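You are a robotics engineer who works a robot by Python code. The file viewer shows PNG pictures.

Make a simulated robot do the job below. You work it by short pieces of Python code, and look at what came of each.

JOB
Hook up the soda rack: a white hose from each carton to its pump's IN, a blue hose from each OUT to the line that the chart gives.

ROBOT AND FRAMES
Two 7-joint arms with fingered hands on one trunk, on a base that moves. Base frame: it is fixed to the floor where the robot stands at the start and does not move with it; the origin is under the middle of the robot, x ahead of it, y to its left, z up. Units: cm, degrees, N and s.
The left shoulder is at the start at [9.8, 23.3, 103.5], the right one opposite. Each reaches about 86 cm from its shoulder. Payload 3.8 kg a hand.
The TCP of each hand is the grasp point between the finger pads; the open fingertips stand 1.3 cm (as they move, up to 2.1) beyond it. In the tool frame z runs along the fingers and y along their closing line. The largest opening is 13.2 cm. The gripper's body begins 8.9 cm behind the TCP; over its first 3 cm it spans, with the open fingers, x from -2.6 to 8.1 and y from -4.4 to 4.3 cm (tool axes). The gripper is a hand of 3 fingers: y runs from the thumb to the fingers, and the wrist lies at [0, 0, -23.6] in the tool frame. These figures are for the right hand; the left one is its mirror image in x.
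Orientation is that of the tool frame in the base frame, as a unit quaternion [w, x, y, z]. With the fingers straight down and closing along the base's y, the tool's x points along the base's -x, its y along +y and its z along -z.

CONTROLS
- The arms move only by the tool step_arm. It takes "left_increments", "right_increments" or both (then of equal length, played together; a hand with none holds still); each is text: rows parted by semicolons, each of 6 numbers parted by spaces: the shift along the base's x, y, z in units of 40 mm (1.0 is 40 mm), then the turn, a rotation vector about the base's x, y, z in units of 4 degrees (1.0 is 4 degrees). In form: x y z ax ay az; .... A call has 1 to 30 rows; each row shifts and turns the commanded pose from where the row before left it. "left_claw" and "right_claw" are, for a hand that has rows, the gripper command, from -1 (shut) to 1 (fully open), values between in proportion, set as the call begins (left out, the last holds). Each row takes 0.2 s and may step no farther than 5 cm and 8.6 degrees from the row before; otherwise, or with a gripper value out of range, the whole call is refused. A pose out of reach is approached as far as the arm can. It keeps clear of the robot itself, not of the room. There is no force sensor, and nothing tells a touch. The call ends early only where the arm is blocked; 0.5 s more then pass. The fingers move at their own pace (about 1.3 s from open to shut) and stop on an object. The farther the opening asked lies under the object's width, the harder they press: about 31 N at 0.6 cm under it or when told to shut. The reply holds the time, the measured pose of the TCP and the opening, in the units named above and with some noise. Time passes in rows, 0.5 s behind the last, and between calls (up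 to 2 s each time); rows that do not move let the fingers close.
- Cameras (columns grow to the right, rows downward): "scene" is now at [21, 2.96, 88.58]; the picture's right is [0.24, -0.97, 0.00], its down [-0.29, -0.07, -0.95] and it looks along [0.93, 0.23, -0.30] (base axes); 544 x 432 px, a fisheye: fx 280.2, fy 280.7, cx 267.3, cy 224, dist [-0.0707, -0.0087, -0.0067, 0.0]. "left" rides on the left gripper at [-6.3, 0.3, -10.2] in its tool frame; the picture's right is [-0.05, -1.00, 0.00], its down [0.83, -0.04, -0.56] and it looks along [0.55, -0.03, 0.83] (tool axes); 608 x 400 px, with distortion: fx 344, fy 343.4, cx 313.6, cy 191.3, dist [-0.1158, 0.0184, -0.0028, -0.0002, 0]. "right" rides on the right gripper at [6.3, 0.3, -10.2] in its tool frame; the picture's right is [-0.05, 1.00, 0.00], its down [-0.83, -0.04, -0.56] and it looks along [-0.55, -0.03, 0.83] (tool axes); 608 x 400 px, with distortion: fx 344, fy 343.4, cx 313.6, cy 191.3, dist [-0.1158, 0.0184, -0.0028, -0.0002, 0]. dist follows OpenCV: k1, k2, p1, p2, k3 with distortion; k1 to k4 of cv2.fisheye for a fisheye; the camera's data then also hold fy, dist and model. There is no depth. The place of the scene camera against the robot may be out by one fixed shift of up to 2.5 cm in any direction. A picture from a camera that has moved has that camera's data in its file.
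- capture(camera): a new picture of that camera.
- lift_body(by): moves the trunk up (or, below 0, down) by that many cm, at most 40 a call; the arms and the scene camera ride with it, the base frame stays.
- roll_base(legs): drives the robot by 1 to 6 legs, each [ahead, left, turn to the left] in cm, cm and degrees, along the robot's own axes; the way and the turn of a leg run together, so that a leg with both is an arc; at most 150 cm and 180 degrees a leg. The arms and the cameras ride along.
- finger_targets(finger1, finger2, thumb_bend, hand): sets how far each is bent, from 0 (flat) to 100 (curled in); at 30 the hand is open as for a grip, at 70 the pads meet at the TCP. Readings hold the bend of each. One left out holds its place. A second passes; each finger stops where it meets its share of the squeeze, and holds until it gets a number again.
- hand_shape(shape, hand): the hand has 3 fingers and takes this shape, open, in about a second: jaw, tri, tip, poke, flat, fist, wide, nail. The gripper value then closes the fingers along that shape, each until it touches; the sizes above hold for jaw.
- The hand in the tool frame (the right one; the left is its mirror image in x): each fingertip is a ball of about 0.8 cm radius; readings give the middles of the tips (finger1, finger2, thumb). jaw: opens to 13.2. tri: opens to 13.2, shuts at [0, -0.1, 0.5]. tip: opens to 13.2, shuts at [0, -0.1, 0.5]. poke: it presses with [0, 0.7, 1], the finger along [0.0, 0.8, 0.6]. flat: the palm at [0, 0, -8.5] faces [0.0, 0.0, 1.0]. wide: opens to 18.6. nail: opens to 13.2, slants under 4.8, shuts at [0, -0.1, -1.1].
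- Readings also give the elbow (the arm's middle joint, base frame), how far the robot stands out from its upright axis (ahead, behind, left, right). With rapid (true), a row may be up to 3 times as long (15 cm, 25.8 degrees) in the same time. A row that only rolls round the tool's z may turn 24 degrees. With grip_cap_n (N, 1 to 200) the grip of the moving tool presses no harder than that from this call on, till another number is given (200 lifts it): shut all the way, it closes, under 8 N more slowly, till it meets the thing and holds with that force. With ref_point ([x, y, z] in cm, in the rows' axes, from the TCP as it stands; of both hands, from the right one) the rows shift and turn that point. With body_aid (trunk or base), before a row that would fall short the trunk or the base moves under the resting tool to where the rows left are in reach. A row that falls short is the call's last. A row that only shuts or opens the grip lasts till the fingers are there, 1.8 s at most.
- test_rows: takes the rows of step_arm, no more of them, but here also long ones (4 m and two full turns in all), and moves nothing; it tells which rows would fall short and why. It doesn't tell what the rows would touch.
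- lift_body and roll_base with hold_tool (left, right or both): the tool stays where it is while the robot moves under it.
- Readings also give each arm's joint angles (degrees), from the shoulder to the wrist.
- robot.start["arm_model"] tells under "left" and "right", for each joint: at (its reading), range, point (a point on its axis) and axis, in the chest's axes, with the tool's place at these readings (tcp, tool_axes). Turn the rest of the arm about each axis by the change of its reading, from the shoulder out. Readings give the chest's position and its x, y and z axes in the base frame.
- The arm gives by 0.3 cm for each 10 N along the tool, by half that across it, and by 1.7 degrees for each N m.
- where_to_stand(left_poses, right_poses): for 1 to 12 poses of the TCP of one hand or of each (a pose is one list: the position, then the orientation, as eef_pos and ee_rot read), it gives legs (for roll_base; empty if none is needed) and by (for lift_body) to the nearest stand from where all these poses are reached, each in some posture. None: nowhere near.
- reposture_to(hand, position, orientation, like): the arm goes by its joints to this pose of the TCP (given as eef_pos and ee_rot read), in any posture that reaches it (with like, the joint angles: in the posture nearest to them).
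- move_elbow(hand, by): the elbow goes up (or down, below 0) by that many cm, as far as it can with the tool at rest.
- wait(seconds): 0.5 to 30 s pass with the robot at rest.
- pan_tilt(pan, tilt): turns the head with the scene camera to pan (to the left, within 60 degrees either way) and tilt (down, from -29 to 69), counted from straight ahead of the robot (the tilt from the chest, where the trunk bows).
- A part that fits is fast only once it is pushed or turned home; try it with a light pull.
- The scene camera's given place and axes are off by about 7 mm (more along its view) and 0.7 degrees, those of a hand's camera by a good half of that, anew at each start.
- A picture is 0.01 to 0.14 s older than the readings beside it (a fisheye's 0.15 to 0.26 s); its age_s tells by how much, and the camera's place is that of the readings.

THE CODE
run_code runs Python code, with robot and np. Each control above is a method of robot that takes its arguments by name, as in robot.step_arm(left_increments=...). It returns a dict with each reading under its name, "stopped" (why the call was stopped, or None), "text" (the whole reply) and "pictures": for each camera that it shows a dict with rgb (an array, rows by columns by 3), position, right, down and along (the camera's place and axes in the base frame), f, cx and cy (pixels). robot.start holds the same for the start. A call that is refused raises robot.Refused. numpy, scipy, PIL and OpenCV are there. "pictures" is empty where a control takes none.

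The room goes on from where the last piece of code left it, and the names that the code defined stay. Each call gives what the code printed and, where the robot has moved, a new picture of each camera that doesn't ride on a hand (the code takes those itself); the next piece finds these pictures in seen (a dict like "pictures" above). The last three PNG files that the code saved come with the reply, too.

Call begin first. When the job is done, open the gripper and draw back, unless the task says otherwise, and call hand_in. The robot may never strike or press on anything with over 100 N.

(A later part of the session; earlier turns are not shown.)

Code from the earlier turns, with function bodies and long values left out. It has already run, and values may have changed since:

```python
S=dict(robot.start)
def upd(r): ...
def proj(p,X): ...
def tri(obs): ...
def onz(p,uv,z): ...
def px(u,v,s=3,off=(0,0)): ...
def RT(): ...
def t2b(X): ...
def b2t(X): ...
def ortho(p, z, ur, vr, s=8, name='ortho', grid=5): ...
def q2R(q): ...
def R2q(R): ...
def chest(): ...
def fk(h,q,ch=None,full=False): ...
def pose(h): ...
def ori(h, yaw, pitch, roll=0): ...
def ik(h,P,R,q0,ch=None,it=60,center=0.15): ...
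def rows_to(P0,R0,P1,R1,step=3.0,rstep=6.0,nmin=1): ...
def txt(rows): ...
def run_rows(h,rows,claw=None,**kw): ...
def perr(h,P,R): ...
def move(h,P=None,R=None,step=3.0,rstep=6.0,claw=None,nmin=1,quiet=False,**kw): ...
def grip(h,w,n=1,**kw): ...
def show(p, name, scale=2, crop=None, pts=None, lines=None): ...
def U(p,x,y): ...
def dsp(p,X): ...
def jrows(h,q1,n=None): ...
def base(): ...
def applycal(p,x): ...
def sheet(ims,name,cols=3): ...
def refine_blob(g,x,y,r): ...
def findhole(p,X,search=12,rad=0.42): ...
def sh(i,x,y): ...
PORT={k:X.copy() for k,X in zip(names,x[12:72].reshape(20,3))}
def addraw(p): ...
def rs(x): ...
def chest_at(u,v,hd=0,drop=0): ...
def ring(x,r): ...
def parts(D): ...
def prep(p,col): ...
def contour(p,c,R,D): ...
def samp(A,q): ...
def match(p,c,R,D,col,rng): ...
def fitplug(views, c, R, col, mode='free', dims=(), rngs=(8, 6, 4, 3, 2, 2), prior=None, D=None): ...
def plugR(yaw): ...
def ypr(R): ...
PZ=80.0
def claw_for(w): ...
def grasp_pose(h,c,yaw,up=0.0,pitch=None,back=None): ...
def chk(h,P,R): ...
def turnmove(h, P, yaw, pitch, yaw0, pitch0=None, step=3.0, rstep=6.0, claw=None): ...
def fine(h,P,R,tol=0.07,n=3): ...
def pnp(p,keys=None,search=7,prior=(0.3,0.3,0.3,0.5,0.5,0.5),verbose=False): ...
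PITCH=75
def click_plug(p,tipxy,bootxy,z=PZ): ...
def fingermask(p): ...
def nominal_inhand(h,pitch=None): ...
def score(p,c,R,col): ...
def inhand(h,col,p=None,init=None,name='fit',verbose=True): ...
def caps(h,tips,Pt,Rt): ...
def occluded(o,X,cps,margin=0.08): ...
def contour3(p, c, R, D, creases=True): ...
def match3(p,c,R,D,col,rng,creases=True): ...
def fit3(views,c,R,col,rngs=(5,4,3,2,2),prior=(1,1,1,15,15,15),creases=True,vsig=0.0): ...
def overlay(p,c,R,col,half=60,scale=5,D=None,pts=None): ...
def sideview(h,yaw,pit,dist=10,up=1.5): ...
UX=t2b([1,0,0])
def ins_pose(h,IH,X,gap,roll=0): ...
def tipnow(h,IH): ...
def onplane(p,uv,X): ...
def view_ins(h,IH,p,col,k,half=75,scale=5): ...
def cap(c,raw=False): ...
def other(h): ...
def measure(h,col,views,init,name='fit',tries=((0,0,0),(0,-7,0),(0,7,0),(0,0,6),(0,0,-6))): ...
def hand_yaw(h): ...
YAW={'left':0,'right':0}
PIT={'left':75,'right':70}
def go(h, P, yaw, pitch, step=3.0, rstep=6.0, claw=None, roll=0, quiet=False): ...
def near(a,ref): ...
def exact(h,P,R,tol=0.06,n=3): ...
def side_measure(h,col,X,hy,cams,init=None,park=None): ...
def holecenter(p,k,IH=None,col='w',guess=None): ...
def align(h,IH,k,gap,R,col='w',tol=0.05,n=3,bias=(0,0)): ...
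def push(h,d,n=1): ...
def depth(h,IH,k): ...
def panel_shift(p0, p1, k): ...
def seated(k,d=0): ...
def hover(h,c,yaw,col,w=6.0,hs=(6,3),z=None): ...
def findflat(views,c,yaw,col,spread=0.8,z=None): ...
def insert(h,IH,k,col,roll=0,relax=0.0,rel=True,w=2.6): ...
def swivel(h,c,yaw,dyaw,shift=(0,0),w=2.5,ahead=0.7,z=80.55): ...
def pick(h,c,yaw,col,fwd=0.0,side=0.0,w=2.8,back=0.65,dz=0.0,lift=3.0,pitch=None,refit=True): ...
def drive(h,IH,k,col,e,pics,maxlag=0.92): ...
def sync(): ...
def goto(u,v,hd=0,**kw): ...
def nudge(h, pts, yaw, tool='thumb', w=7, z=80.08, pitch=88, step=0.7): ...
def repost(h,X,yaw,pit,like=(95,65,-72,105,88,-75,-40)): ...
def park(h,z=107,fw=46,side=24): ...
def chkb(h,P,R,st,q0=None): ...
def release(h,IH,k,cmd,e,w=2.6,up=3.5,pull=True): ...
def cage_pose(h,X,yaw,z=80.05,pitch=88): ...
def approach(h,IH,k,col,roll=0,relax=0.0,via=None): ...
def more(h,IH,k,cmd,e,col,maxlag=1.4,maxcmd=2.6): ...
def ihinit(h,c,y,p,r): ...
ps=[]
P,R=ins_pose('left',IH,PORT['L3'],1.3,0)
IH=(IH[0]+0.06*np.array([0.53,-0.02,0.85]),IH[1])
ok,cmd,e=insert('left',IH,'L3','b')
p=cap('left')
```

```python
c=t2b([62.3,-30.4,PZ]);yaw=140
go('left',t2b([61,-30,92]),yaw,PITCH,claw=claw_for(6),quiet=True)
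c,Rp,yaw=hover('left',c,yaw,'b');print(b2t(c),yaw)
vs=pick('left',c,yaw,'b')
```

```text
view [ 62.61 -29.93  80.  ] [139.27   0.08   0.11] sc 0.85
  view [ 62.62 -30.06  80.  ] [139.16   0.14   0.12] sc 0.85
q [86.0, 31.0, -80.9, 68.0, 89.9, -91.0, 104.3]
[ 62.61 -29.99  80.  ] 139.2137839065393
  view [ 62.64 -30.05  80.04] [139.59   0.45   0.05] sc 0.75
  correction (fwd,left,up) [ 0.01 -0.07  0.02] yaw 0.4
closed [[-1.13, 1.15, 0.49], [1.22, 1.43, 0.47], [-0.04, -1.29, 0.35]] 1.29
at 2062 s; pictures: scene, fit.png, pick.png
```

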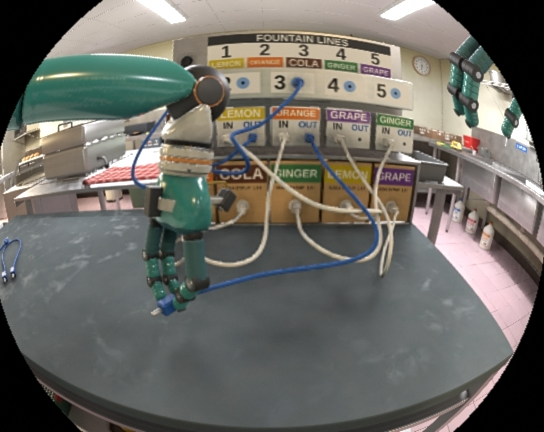

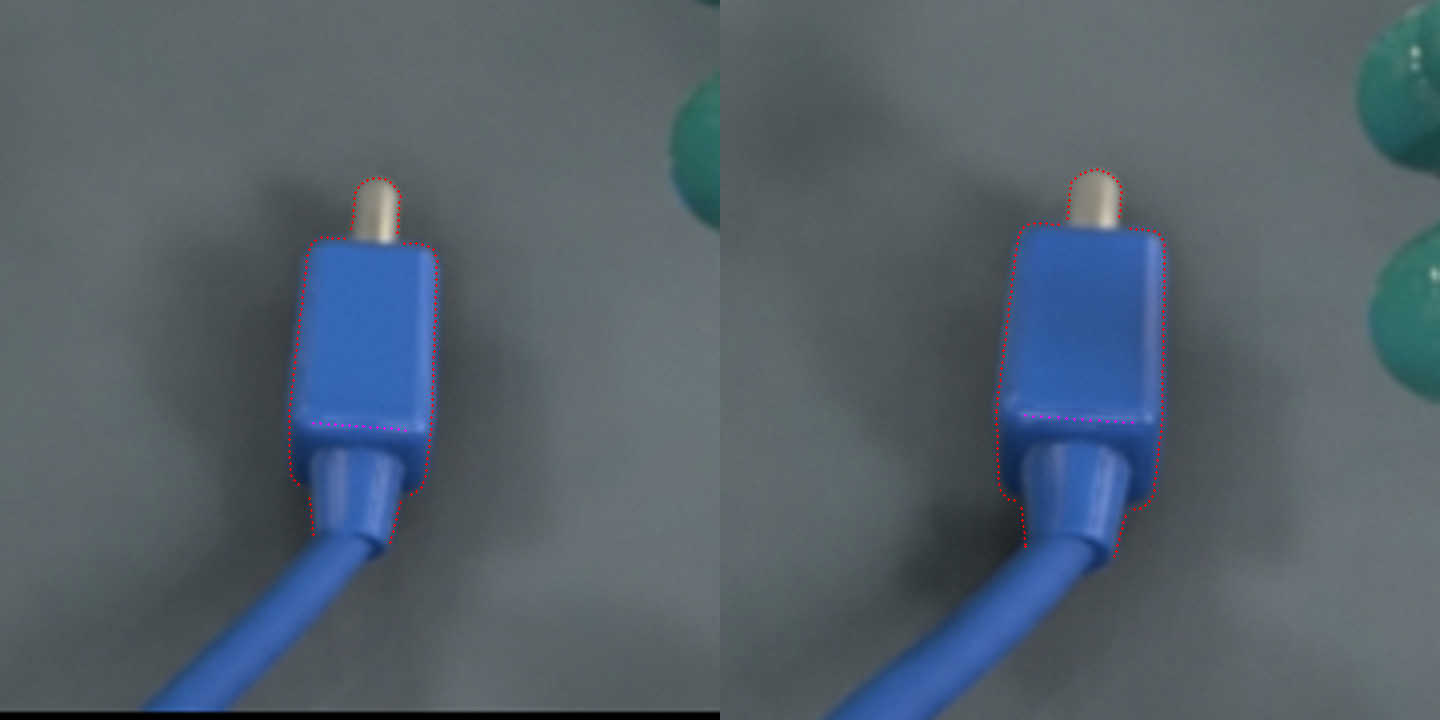

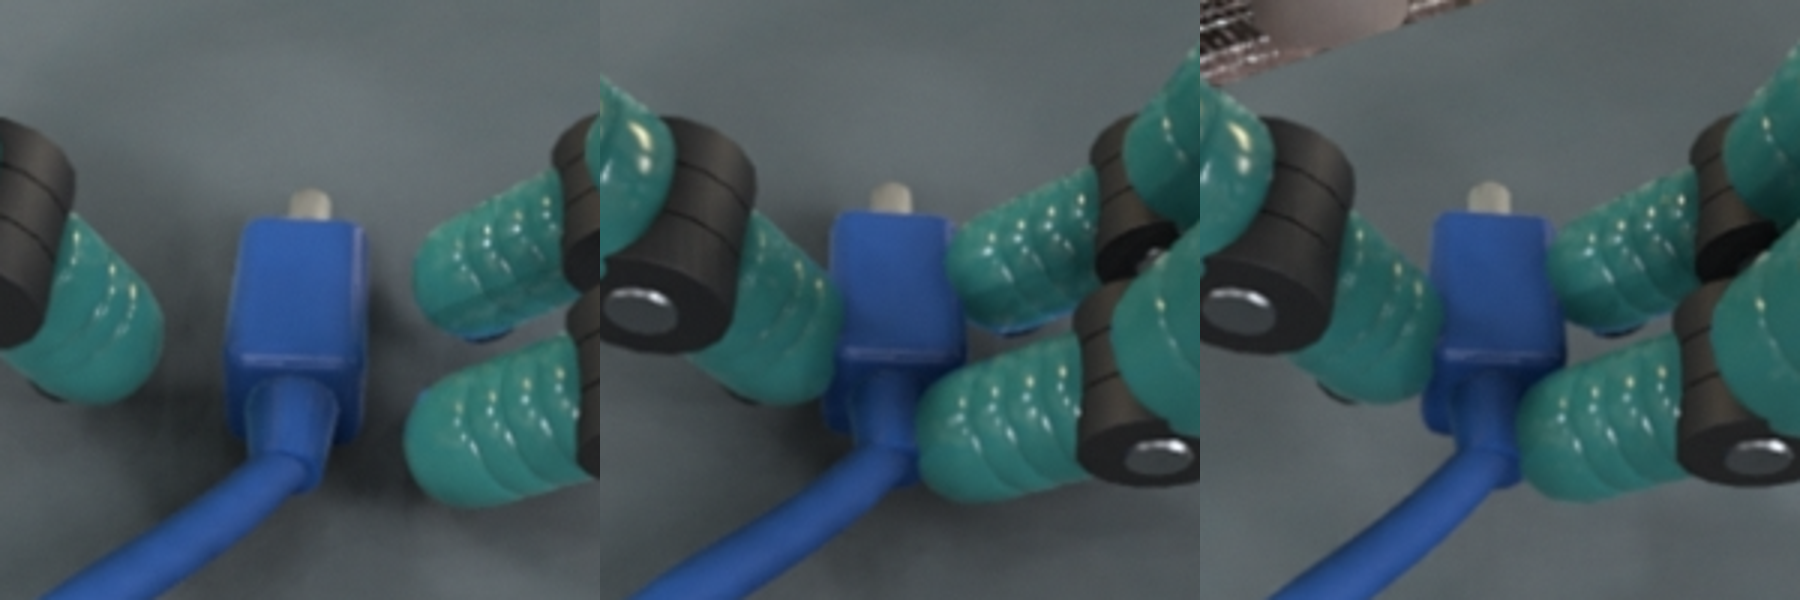

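```python
go('left',t2b([62,-33,93]),90,PITCH,step=1.2,quiet=True)
go('left',t2b([65,-37,105]),20,PITCH,step=1.2,quiet=True)
goto(19.3,-46,-22,hold_tool='left');assert abs(base()[2]+22)<2
upd(robot.pan_tilt(pan=28,tilt=15))
IH,views=side_measure('left','b',(73,-41,111),-27,[(66,50,10,2),(74,62,9,3)],init=ihinit('left',[0.72,0.08,1.0],6,-2,5))
park('right');p=cap('scene');show(p,'s',3,(70,40,420,360))
```

```text
base [ 19.12 -46.19 -22.2 ] None
  sc 0.70 c [ 0.73 -0.04  0.93] tip [ 3.44 -0.3   1.57] ypr [ 5.4  -1.73  2.68] off 0.02
  sc 0.70 c [ 0.72 -0.04  0.93] tip [ 3.43 -0.32  1.58] ypr [ 5.68 -1.64  4.22] off 0.02
  sc 0.70 c [ 0.72 -0.04  0.94] tip [ 3.43 -0.31  1.57] ypr [ 5.62 -1.85  4.65] off 0.02
at 2087 s; pictures: scene, fit.png, s.png
```

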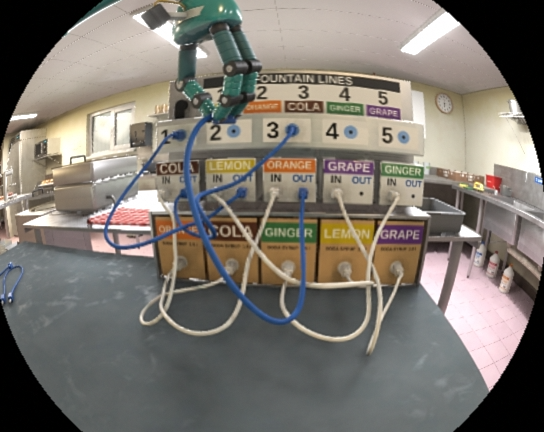

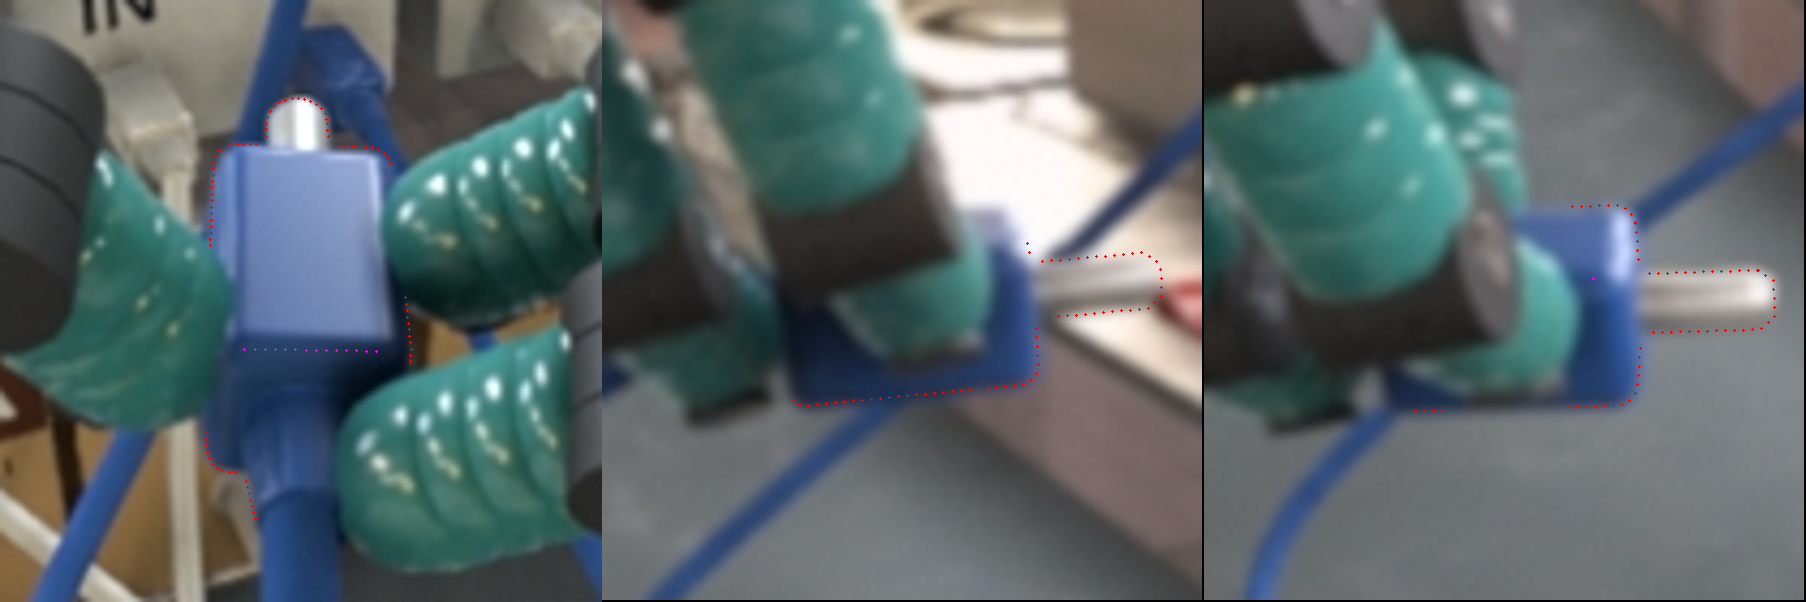

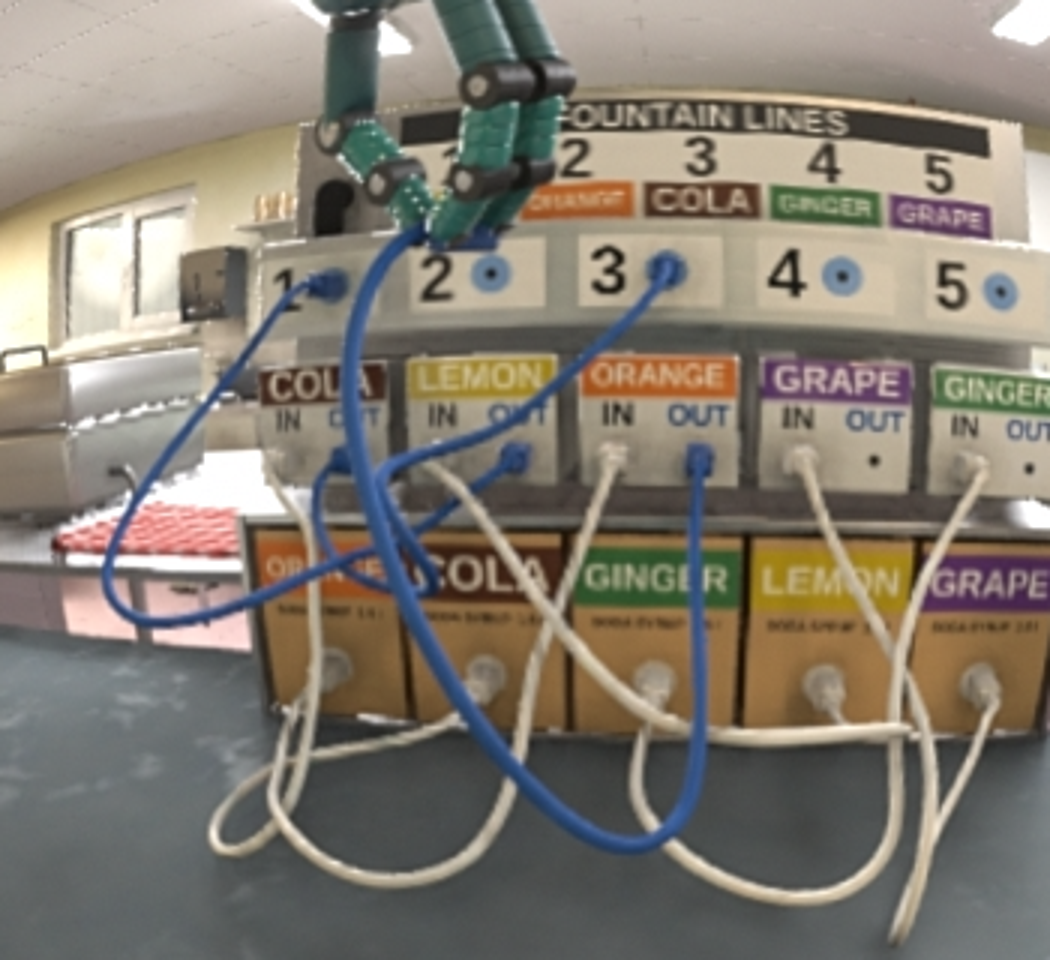

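```python
IH=(IH[0]+0.06*np.array([0.53,-0.02,0.85]),IH[1])
go('left',t2b([82,-37.5,112]),-8,PITCH,step=1.0,quiet=True)
goto(19.3,-47,-29,hold_tool='left')
P,R=ins_pose('left',IH,PORT['L2'],1.3,0);print(b2t(P),chk('left',P,R),chk('left',P+3.3*UX,R))
ok,cmd,e=insert('left',IH,'L2','b');print(ok,cmd,e)
```

```text
base [ 19.59 -46.62 -28.9 ] None
[ 91.04 -37.23 110.79] (array([100.,  75., -74.,  69.,  93., -91., -50.]), 0.0, 24) (array([100.,  68., -74.,  55.,  91., -91., -57.]), 0.0, 24)
  gap 1.17  dv 0.03 dz 0.02 | hole off [ 0.11 -0.06] r 0.34 con 76 n 41
  gap 0.67  dv 0.00 dz 0.01 | hole off [0.02 0.1 ] r 0.34 con 80 n 29
  cmd 0.10 [0.22 0.09 0.02]
  cmd 0.50 [ 0.43  0.11 -0.01]
  cmd 0.80 [0.75 0.03 0.01]
  cmd 1.10 [0.9  0.02 0.03]
  cmd 1.40 [0.96 0.06 0.09]
  cmd 1.70 [ 1.22 -0.05  0.03]
  cmd 2.00 [1.49 0.01 0.04]
  cmd 2.30 [1.5  0.05 0.01]
  after light pull [1.45 0.09 0.02]
True 2.3 [1.5  0.05 0.01]
at 2104 s; pictures: scene, ins.png
```

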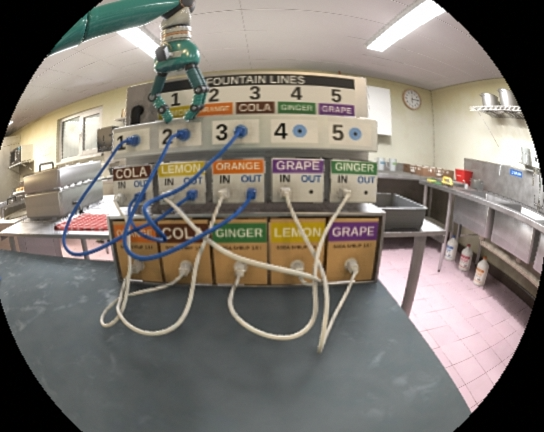

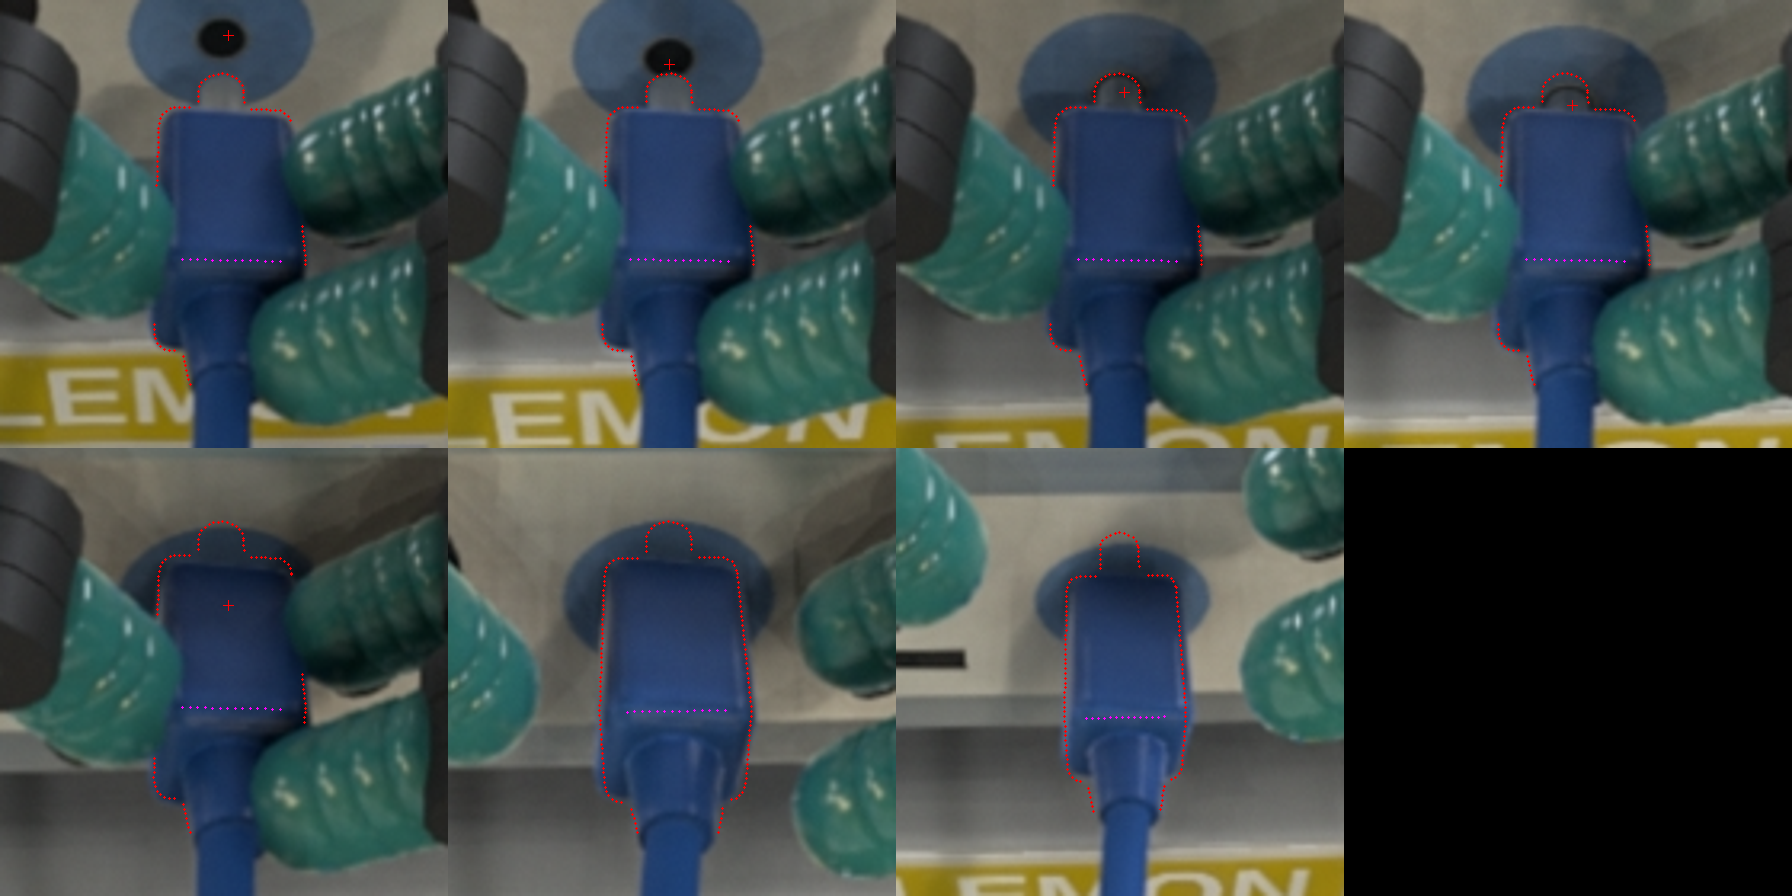

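```python
go('left',t2b([76,-36,120]),-10,68,step=2,quiet=True)
park('left',z=116,fw=44);goto(10,-42,0);goto(10,0,0);goto(10,22,0)
upd(robot.pan_tilt(pan=5,tilt=30));p=cap('scene');ortho(p,79.9,(47,95),(0,62),16,'o')
c=t2b([54.6,28.2,PZ]);yaw=-125
for up in (6,3,0): print(chk('left',*grasp_pose('left',c,yaw,up)))
go('left',t2b([55,32,98]),-80,PITCH,quiet=True)
c,Rp,yaw=hover('left',c,yaw,'b');print(b2t(c),yaw)
```

```text
base [ 10.35 -42.36  -0.2 ] None
base [10.05  0.48 -0.2 ] None
base [ 9.77 21.74 -0.7 ] None
(array([  80.,   45.,  -73.,   91.,   95.,  -76., -154.]), 0.0, 18)
(array([  78.,   43.,  -74.,   89.,   93.,  -74., -155.]), 0.0, 17)
(array([  76.,   42.,  -76.,   87.,   91.,  -71., -157.]), 0.0, 15)
  view [54.78 28.78 80.  ] [-125.8     0.11    0.69] sc 0.83
  view [55.   28.75 80.  ] [-125.88    0.17    0.49] sc 0.82
q [77.1, 43.1, -73.4, 88.9, 92.2, -74.6, -155.6]
[54.89 28.76 80.  ] -125.841089465272
at 2126 s; pictures: scene, o.png, fit.png
```

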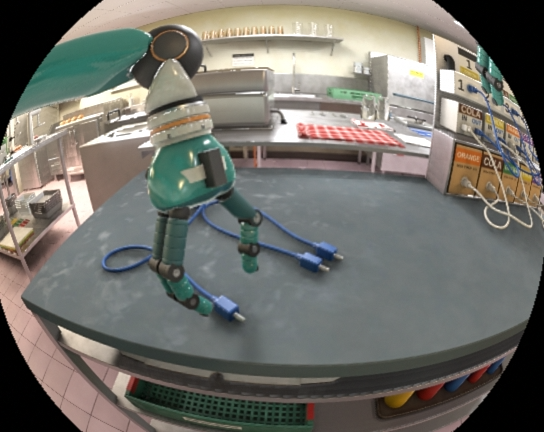

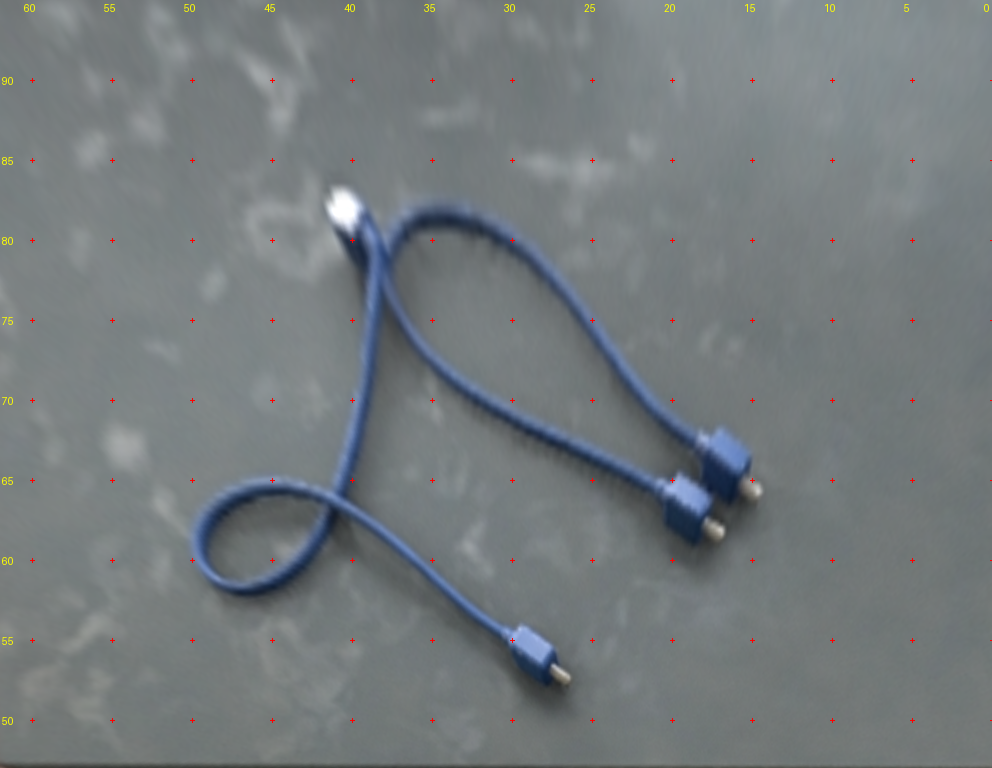

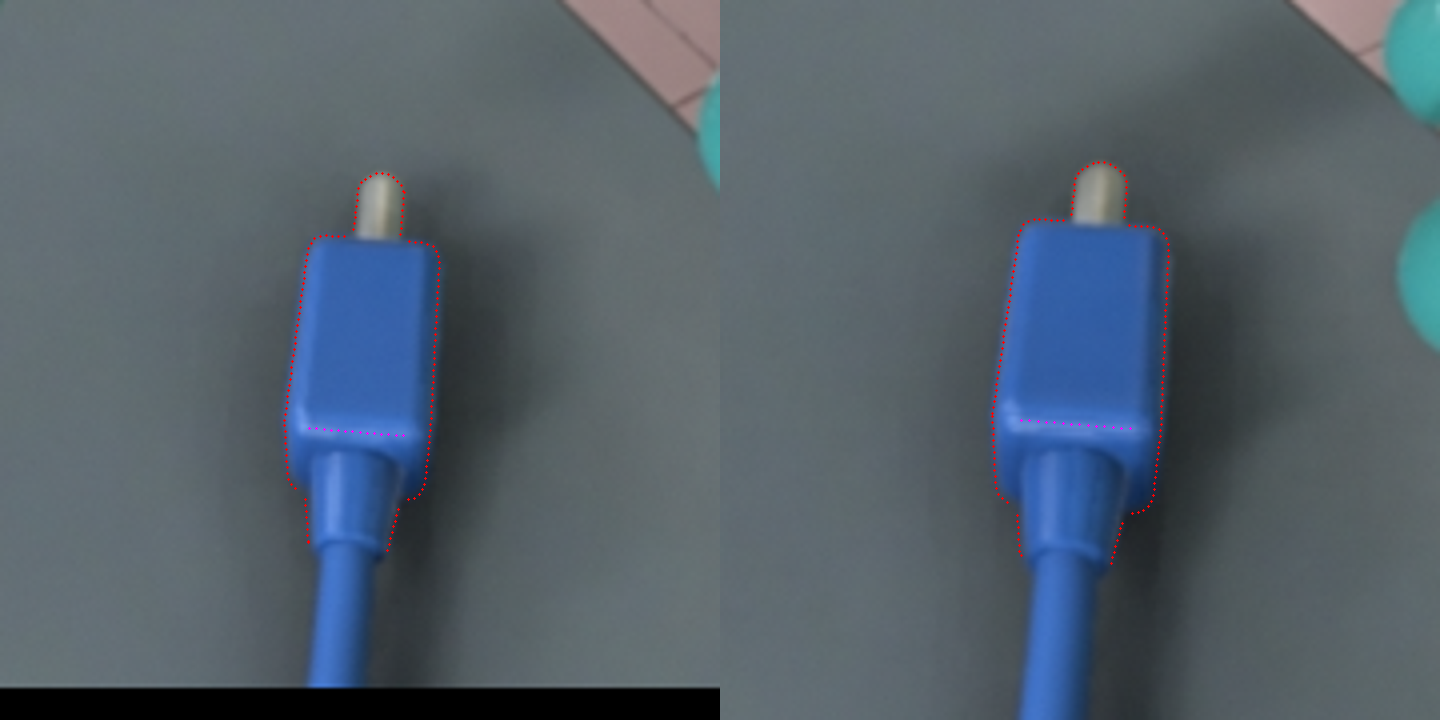

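```python
import inspect
print(c,yaw)
print(base())
```

```text
[43.01 44.62 80.  ] -125.841089465272
[ 9.77 21.78 -0.7 ]
at 2126 s; pictures: none, as the robot has not moved
```

```python
print(b2t(c))
vs=pick('left',c,yaw,'b')
```

```text
[54.89 28.76 80.  ]
  view [54.91 28.92 79.98] [-126.01    0.99    1.32] sc 0.76
  correction (fwd,left,up) [-0.11  0.06 -0.09] yaw -0.2
  view [54.84 28.76 80.01] [-125.81    1.31    0.49] sc 0.78
  correction (fwd,left,up) [-0.07  0.01 -0.09] yaw 0.2
closed [[-1.2, 1.27, 0.4], [1.19, 1.56, 0.56], [0.06, -1.27, 0.32]] 1.28
at 2133 s; pictures: scene, pick.png
```

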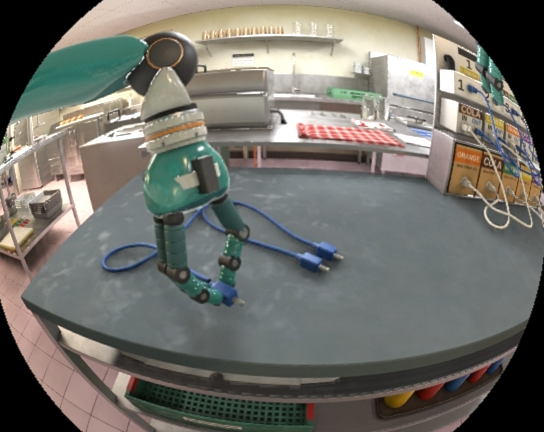

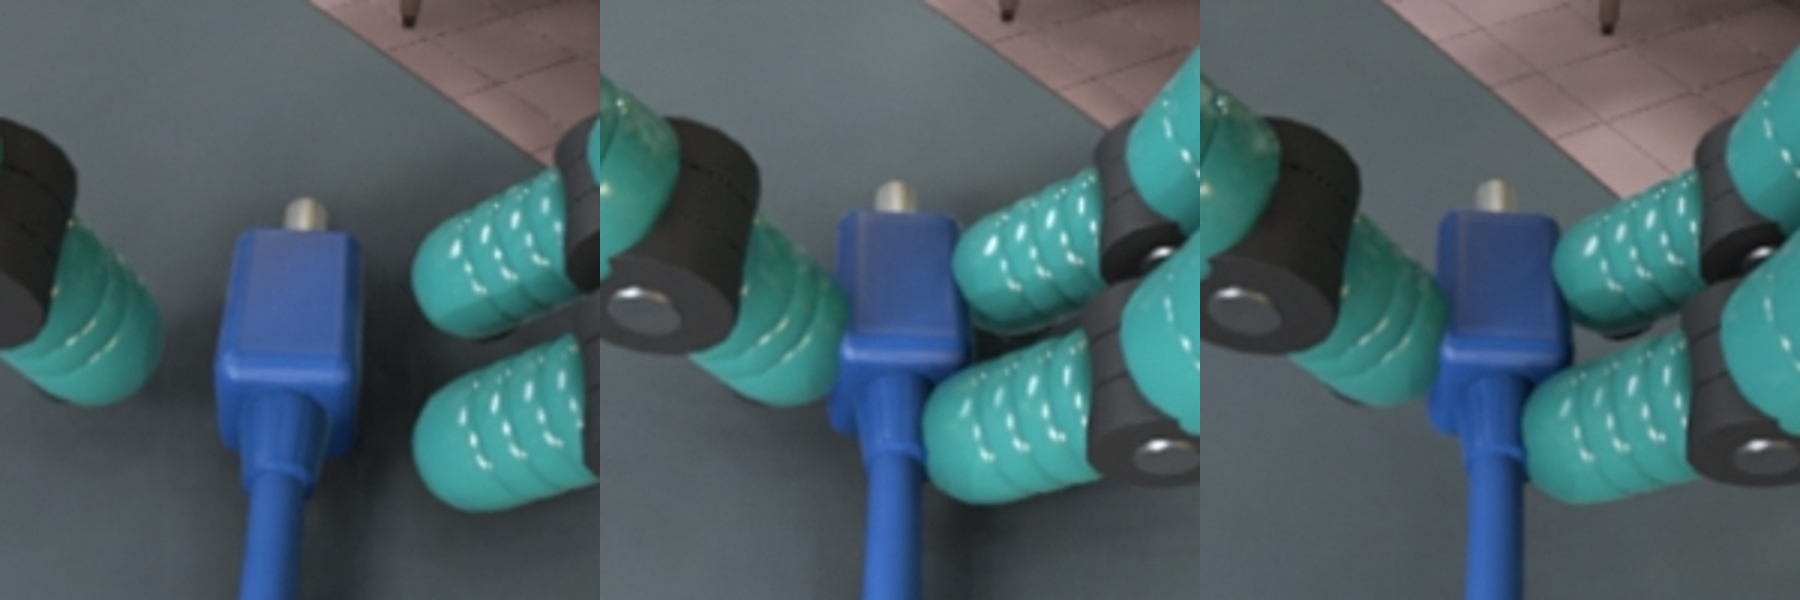

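```python
h='left'
print(PITCH, YAW, PIT)
ims=[]
for X,yw,pt in [((57,31,92),-115,60),((60,33,103),-95,58),((62,33,113),-75,52)]:
    go(h,t2b(X),yw,pt,step=1.1,quiet=True)
    ims.append(show(robot.capture(camera='scene')['pictures']['scene'],None,1.2))
print(S['left_joint angles'],S['left_gripper_width'])
sheet(ims,'lift',3)
```

```text
75 {'left': np.float64(-126.00679325001374), 'right': np.float64(-0.5318478156864721)} {'left': 75, 'right': 65}
[88.5, 66.4, -54.6, 94.4, 113.7, -71.1, -115.7] 1.26
at 2140 s; pictures: scene, lift.png
```

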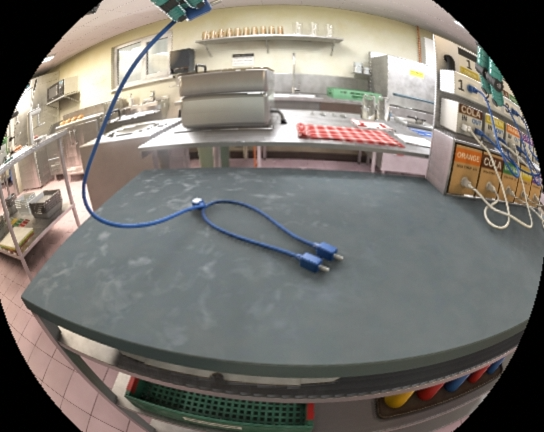

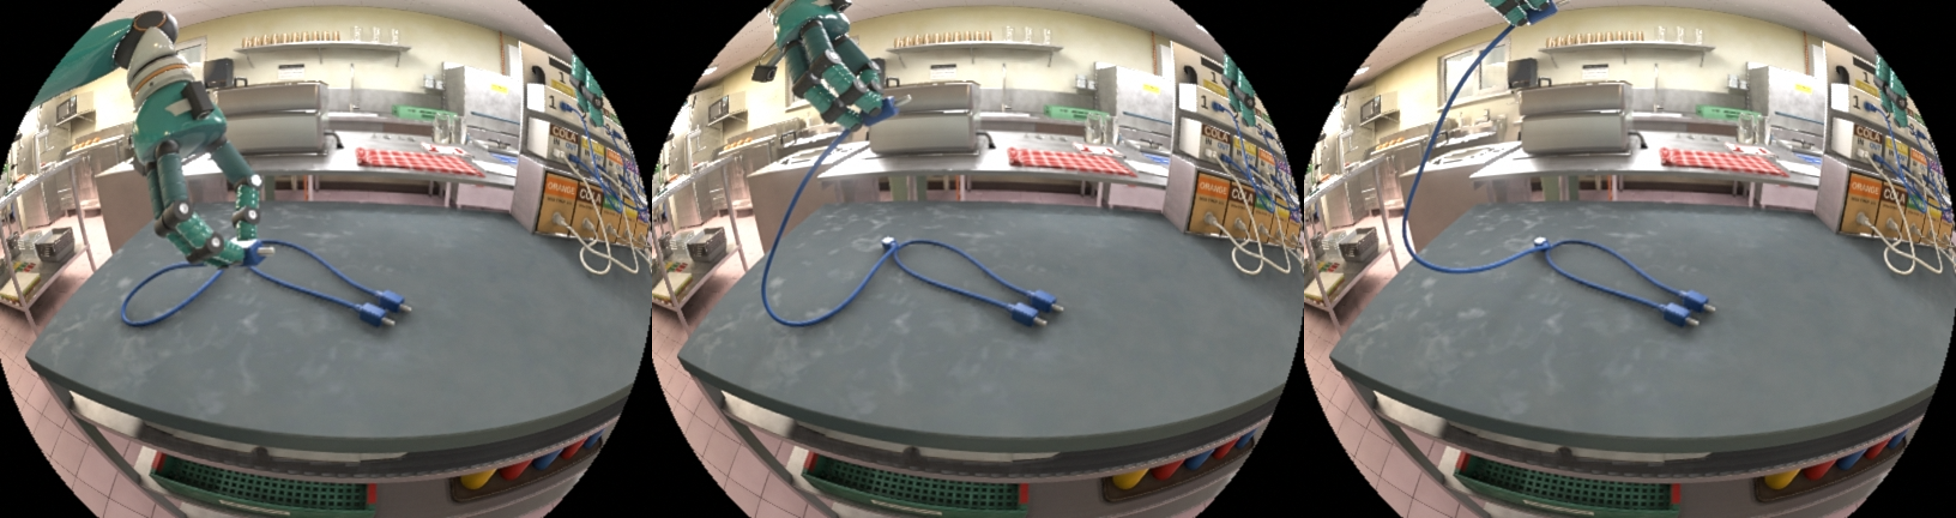

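```python
ims=[]
for X,yw,pt in [((63,35,123),-55,45),((63,35,133),-40,38),((61,33,141),-25,33)]:
    go(h,t2b(X),yw,pt,step=1.0,quiet=True)
    ims.append(show(robot.capture(camera='scene')['pictures']['scene'],None,1.2))
print(S['left_joint angles'],S['left_gripper_width'])
sheet(ims,'lift',3)
```

```text
[121.8, 69.5, -55.4, 98.8, 89.5, -78.4, -49.0] 1.26
at 2149 s; pictures: scene, lift.png
```

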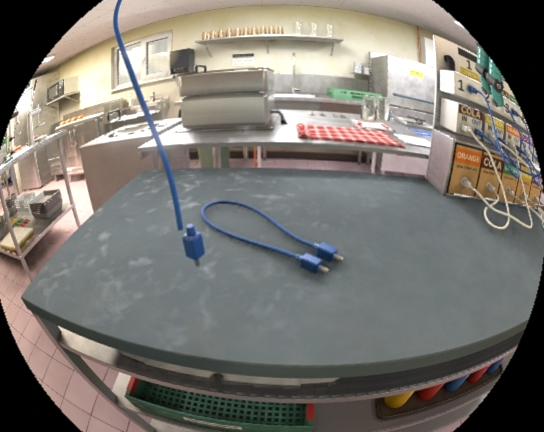

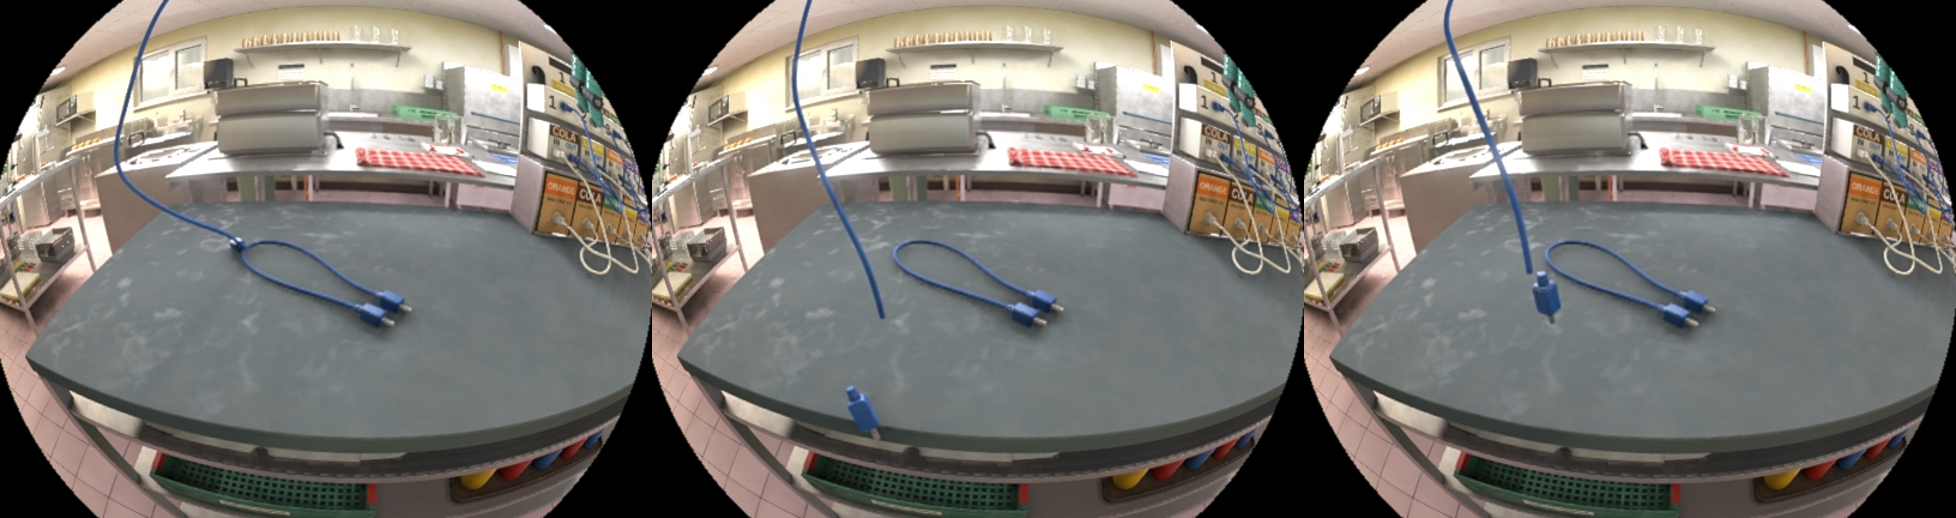

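```python
upd(robot.wait(seconds=6))
p=robot.capture(camera='scene')['pictures']['scene']
sheet([show(p,None,2)],'w',1)
```

```text
at 2157 s; pictures: scene, w.png
```

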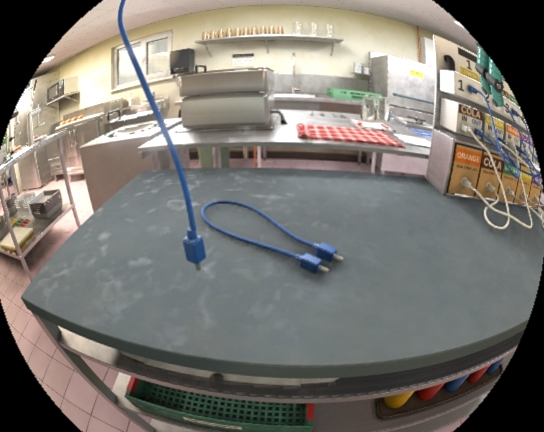

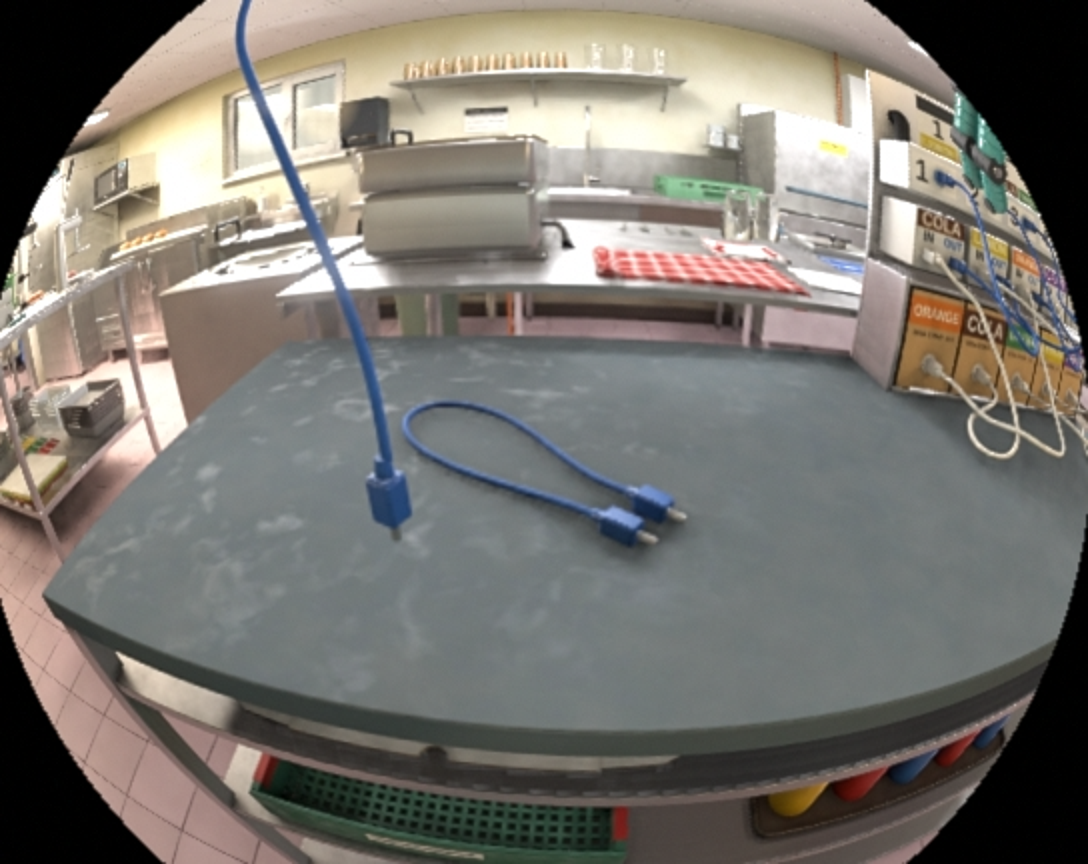

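```python
park('right',z=114)
goto(10,-15,0)
upd(robot.wait(seconds=2))
goto(10,-50,0)
upd(robot.wait(seconds=4))
print(base(), b2t(pose('left')[0]), b2t(pose('right')[0]))
p=robot.capture(camera='scene')['pictures']['scene']
pl=cap('left');pr=cap('right')
sheet([show(p,None,1.7),show(pr,None,1.6)],'w',2)
```

```text
base [ 10.26 -14.74  -0.8 ] None
base [  9.87 -49.94  -0.8 ] None
[  9.87 -49.97  -0.8 ] [ 60.83 -39.23 140.96] [ 55.28 -75.21 114.  ]
at 2173 s; pictures: scene, w.png
```

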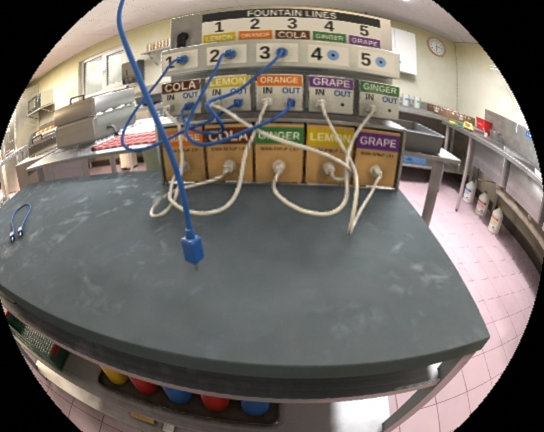

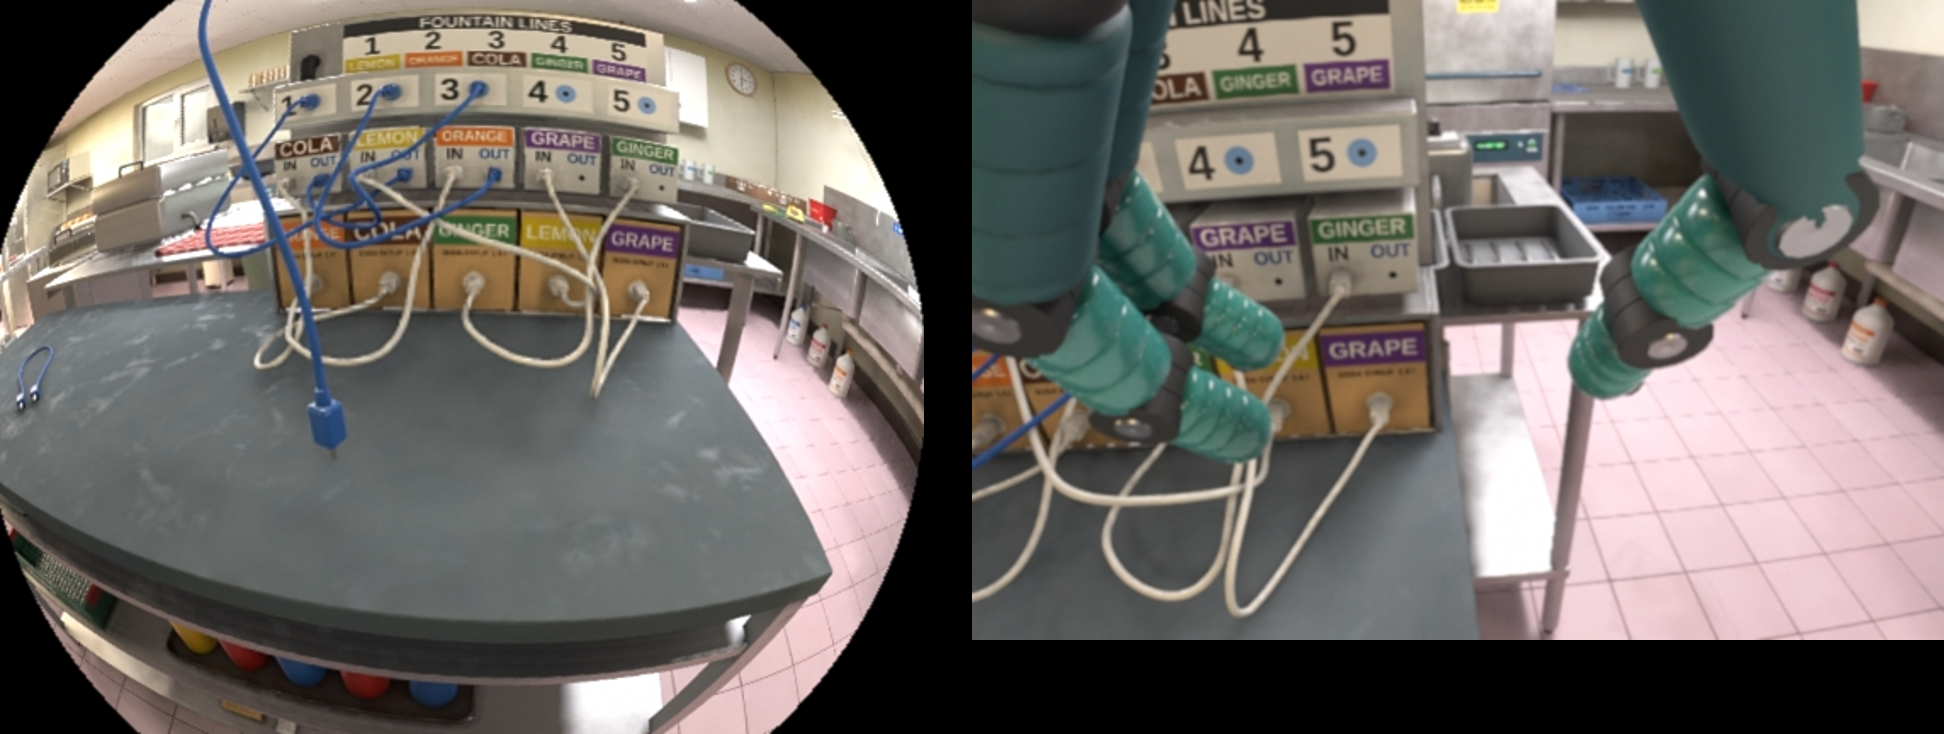

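```python
ims=[]
for X,yw,pt in [((61,-40,135),-25,36),((65,-46,129),-25,42)]:
    go(h,t2b(X),yw,pt,step=1.0,quiet=True)
    ims.append(show(robot.capture(camera='scene')['pictures']['scene'],None,1.2))
goto(15,-61,-12,hold_tool='left')
go(h,t2b((71,-53,121)),-25,52,step=1.0,quiet=True)
ims.append(show(robot.capture(camera='scene')['pictures']['scene'],None,1.2))
print(S['left_joint angles'],S['left_gripper_width'])
sheet(ims,'lift',3)
```

```text
base [ 15.13 -60.89 -11.8 ] None
[104.0, 75.0, -60.9, 109.2, 86.3, -80.3, -41.8] 1.25
at 2186 s; pictures: scene, lift.png
```

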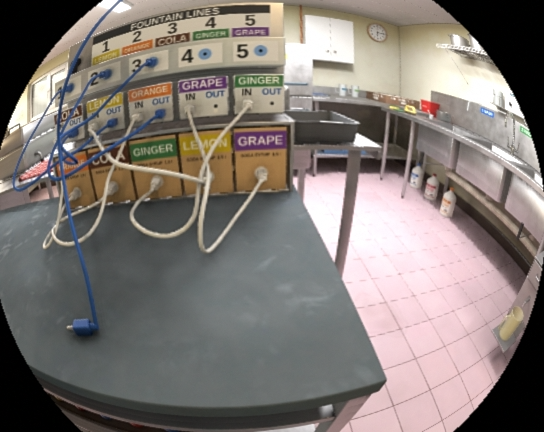

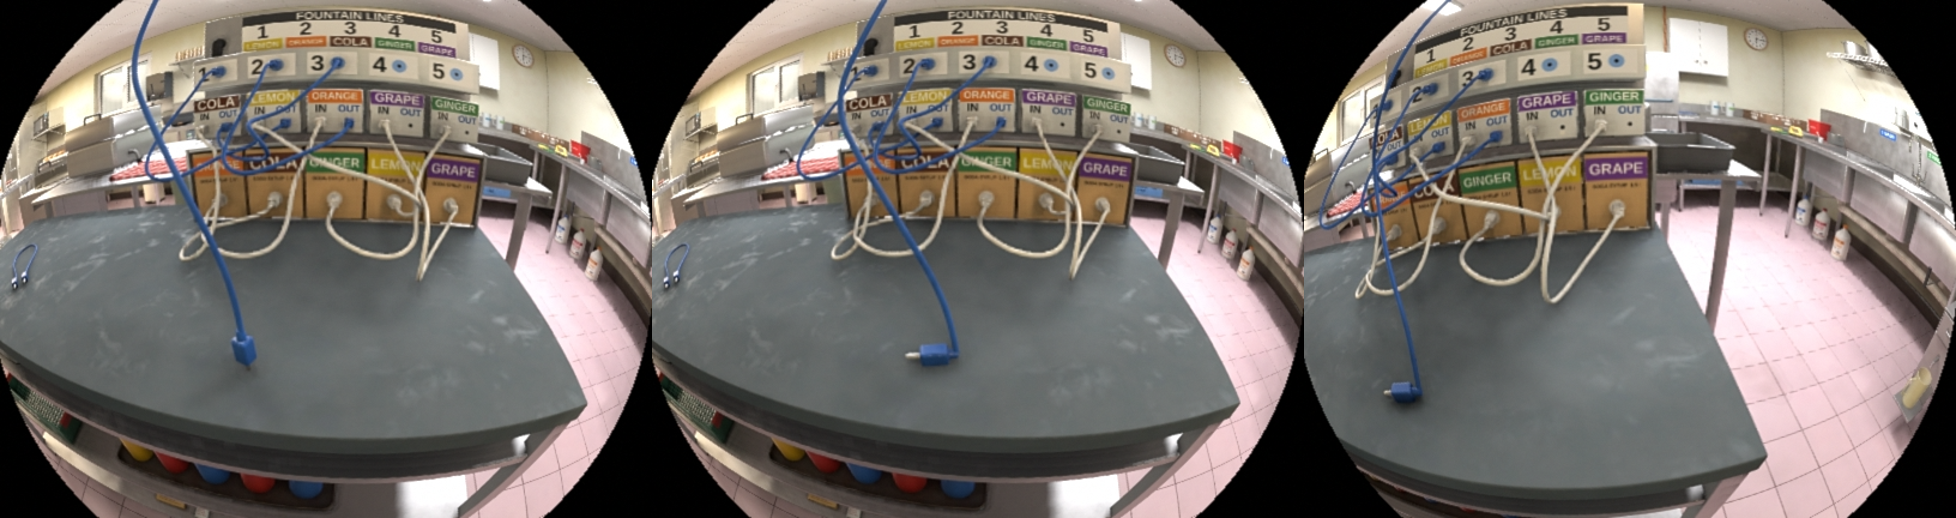

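```python
goto(19.3,-67,-22,hold_tool='left')
go(h,t2b((76,-60,112)),-25,64,step=1.0,quiet=True)
IH,views=side_measure('left','b',(77,-60.5,106),-25,[(69,52,10,2.2),(77,63,9,3.2)],init=ihinit('left',[0.72,0.08,1.0],6,-2,5))
print(IH[0])
```

```text
base [ 19.31 -67.09 -21.9 ] None
  sc 0.81 c [0.76 0.04 0.99] tip [ 3.49 -0.21  1.57] ypr [ 5.22 -3.03  4.1 ] off 0.07
  sc 0.81 c [0.76 0.04 0.99] tip [ 3.48 -0.21  1.57] ypr [ 5.23 -2.9   4.1 ] off 0.07
  sc 0.81 c [0.76 0.04 0.99] tip [ 3.49 -0.22  1.57] ypr [ 5.29 -2.95  4.08] off 0.07
[0.76 0.04 0.99]
at 2202 s; pictures: scene, fit.png
```

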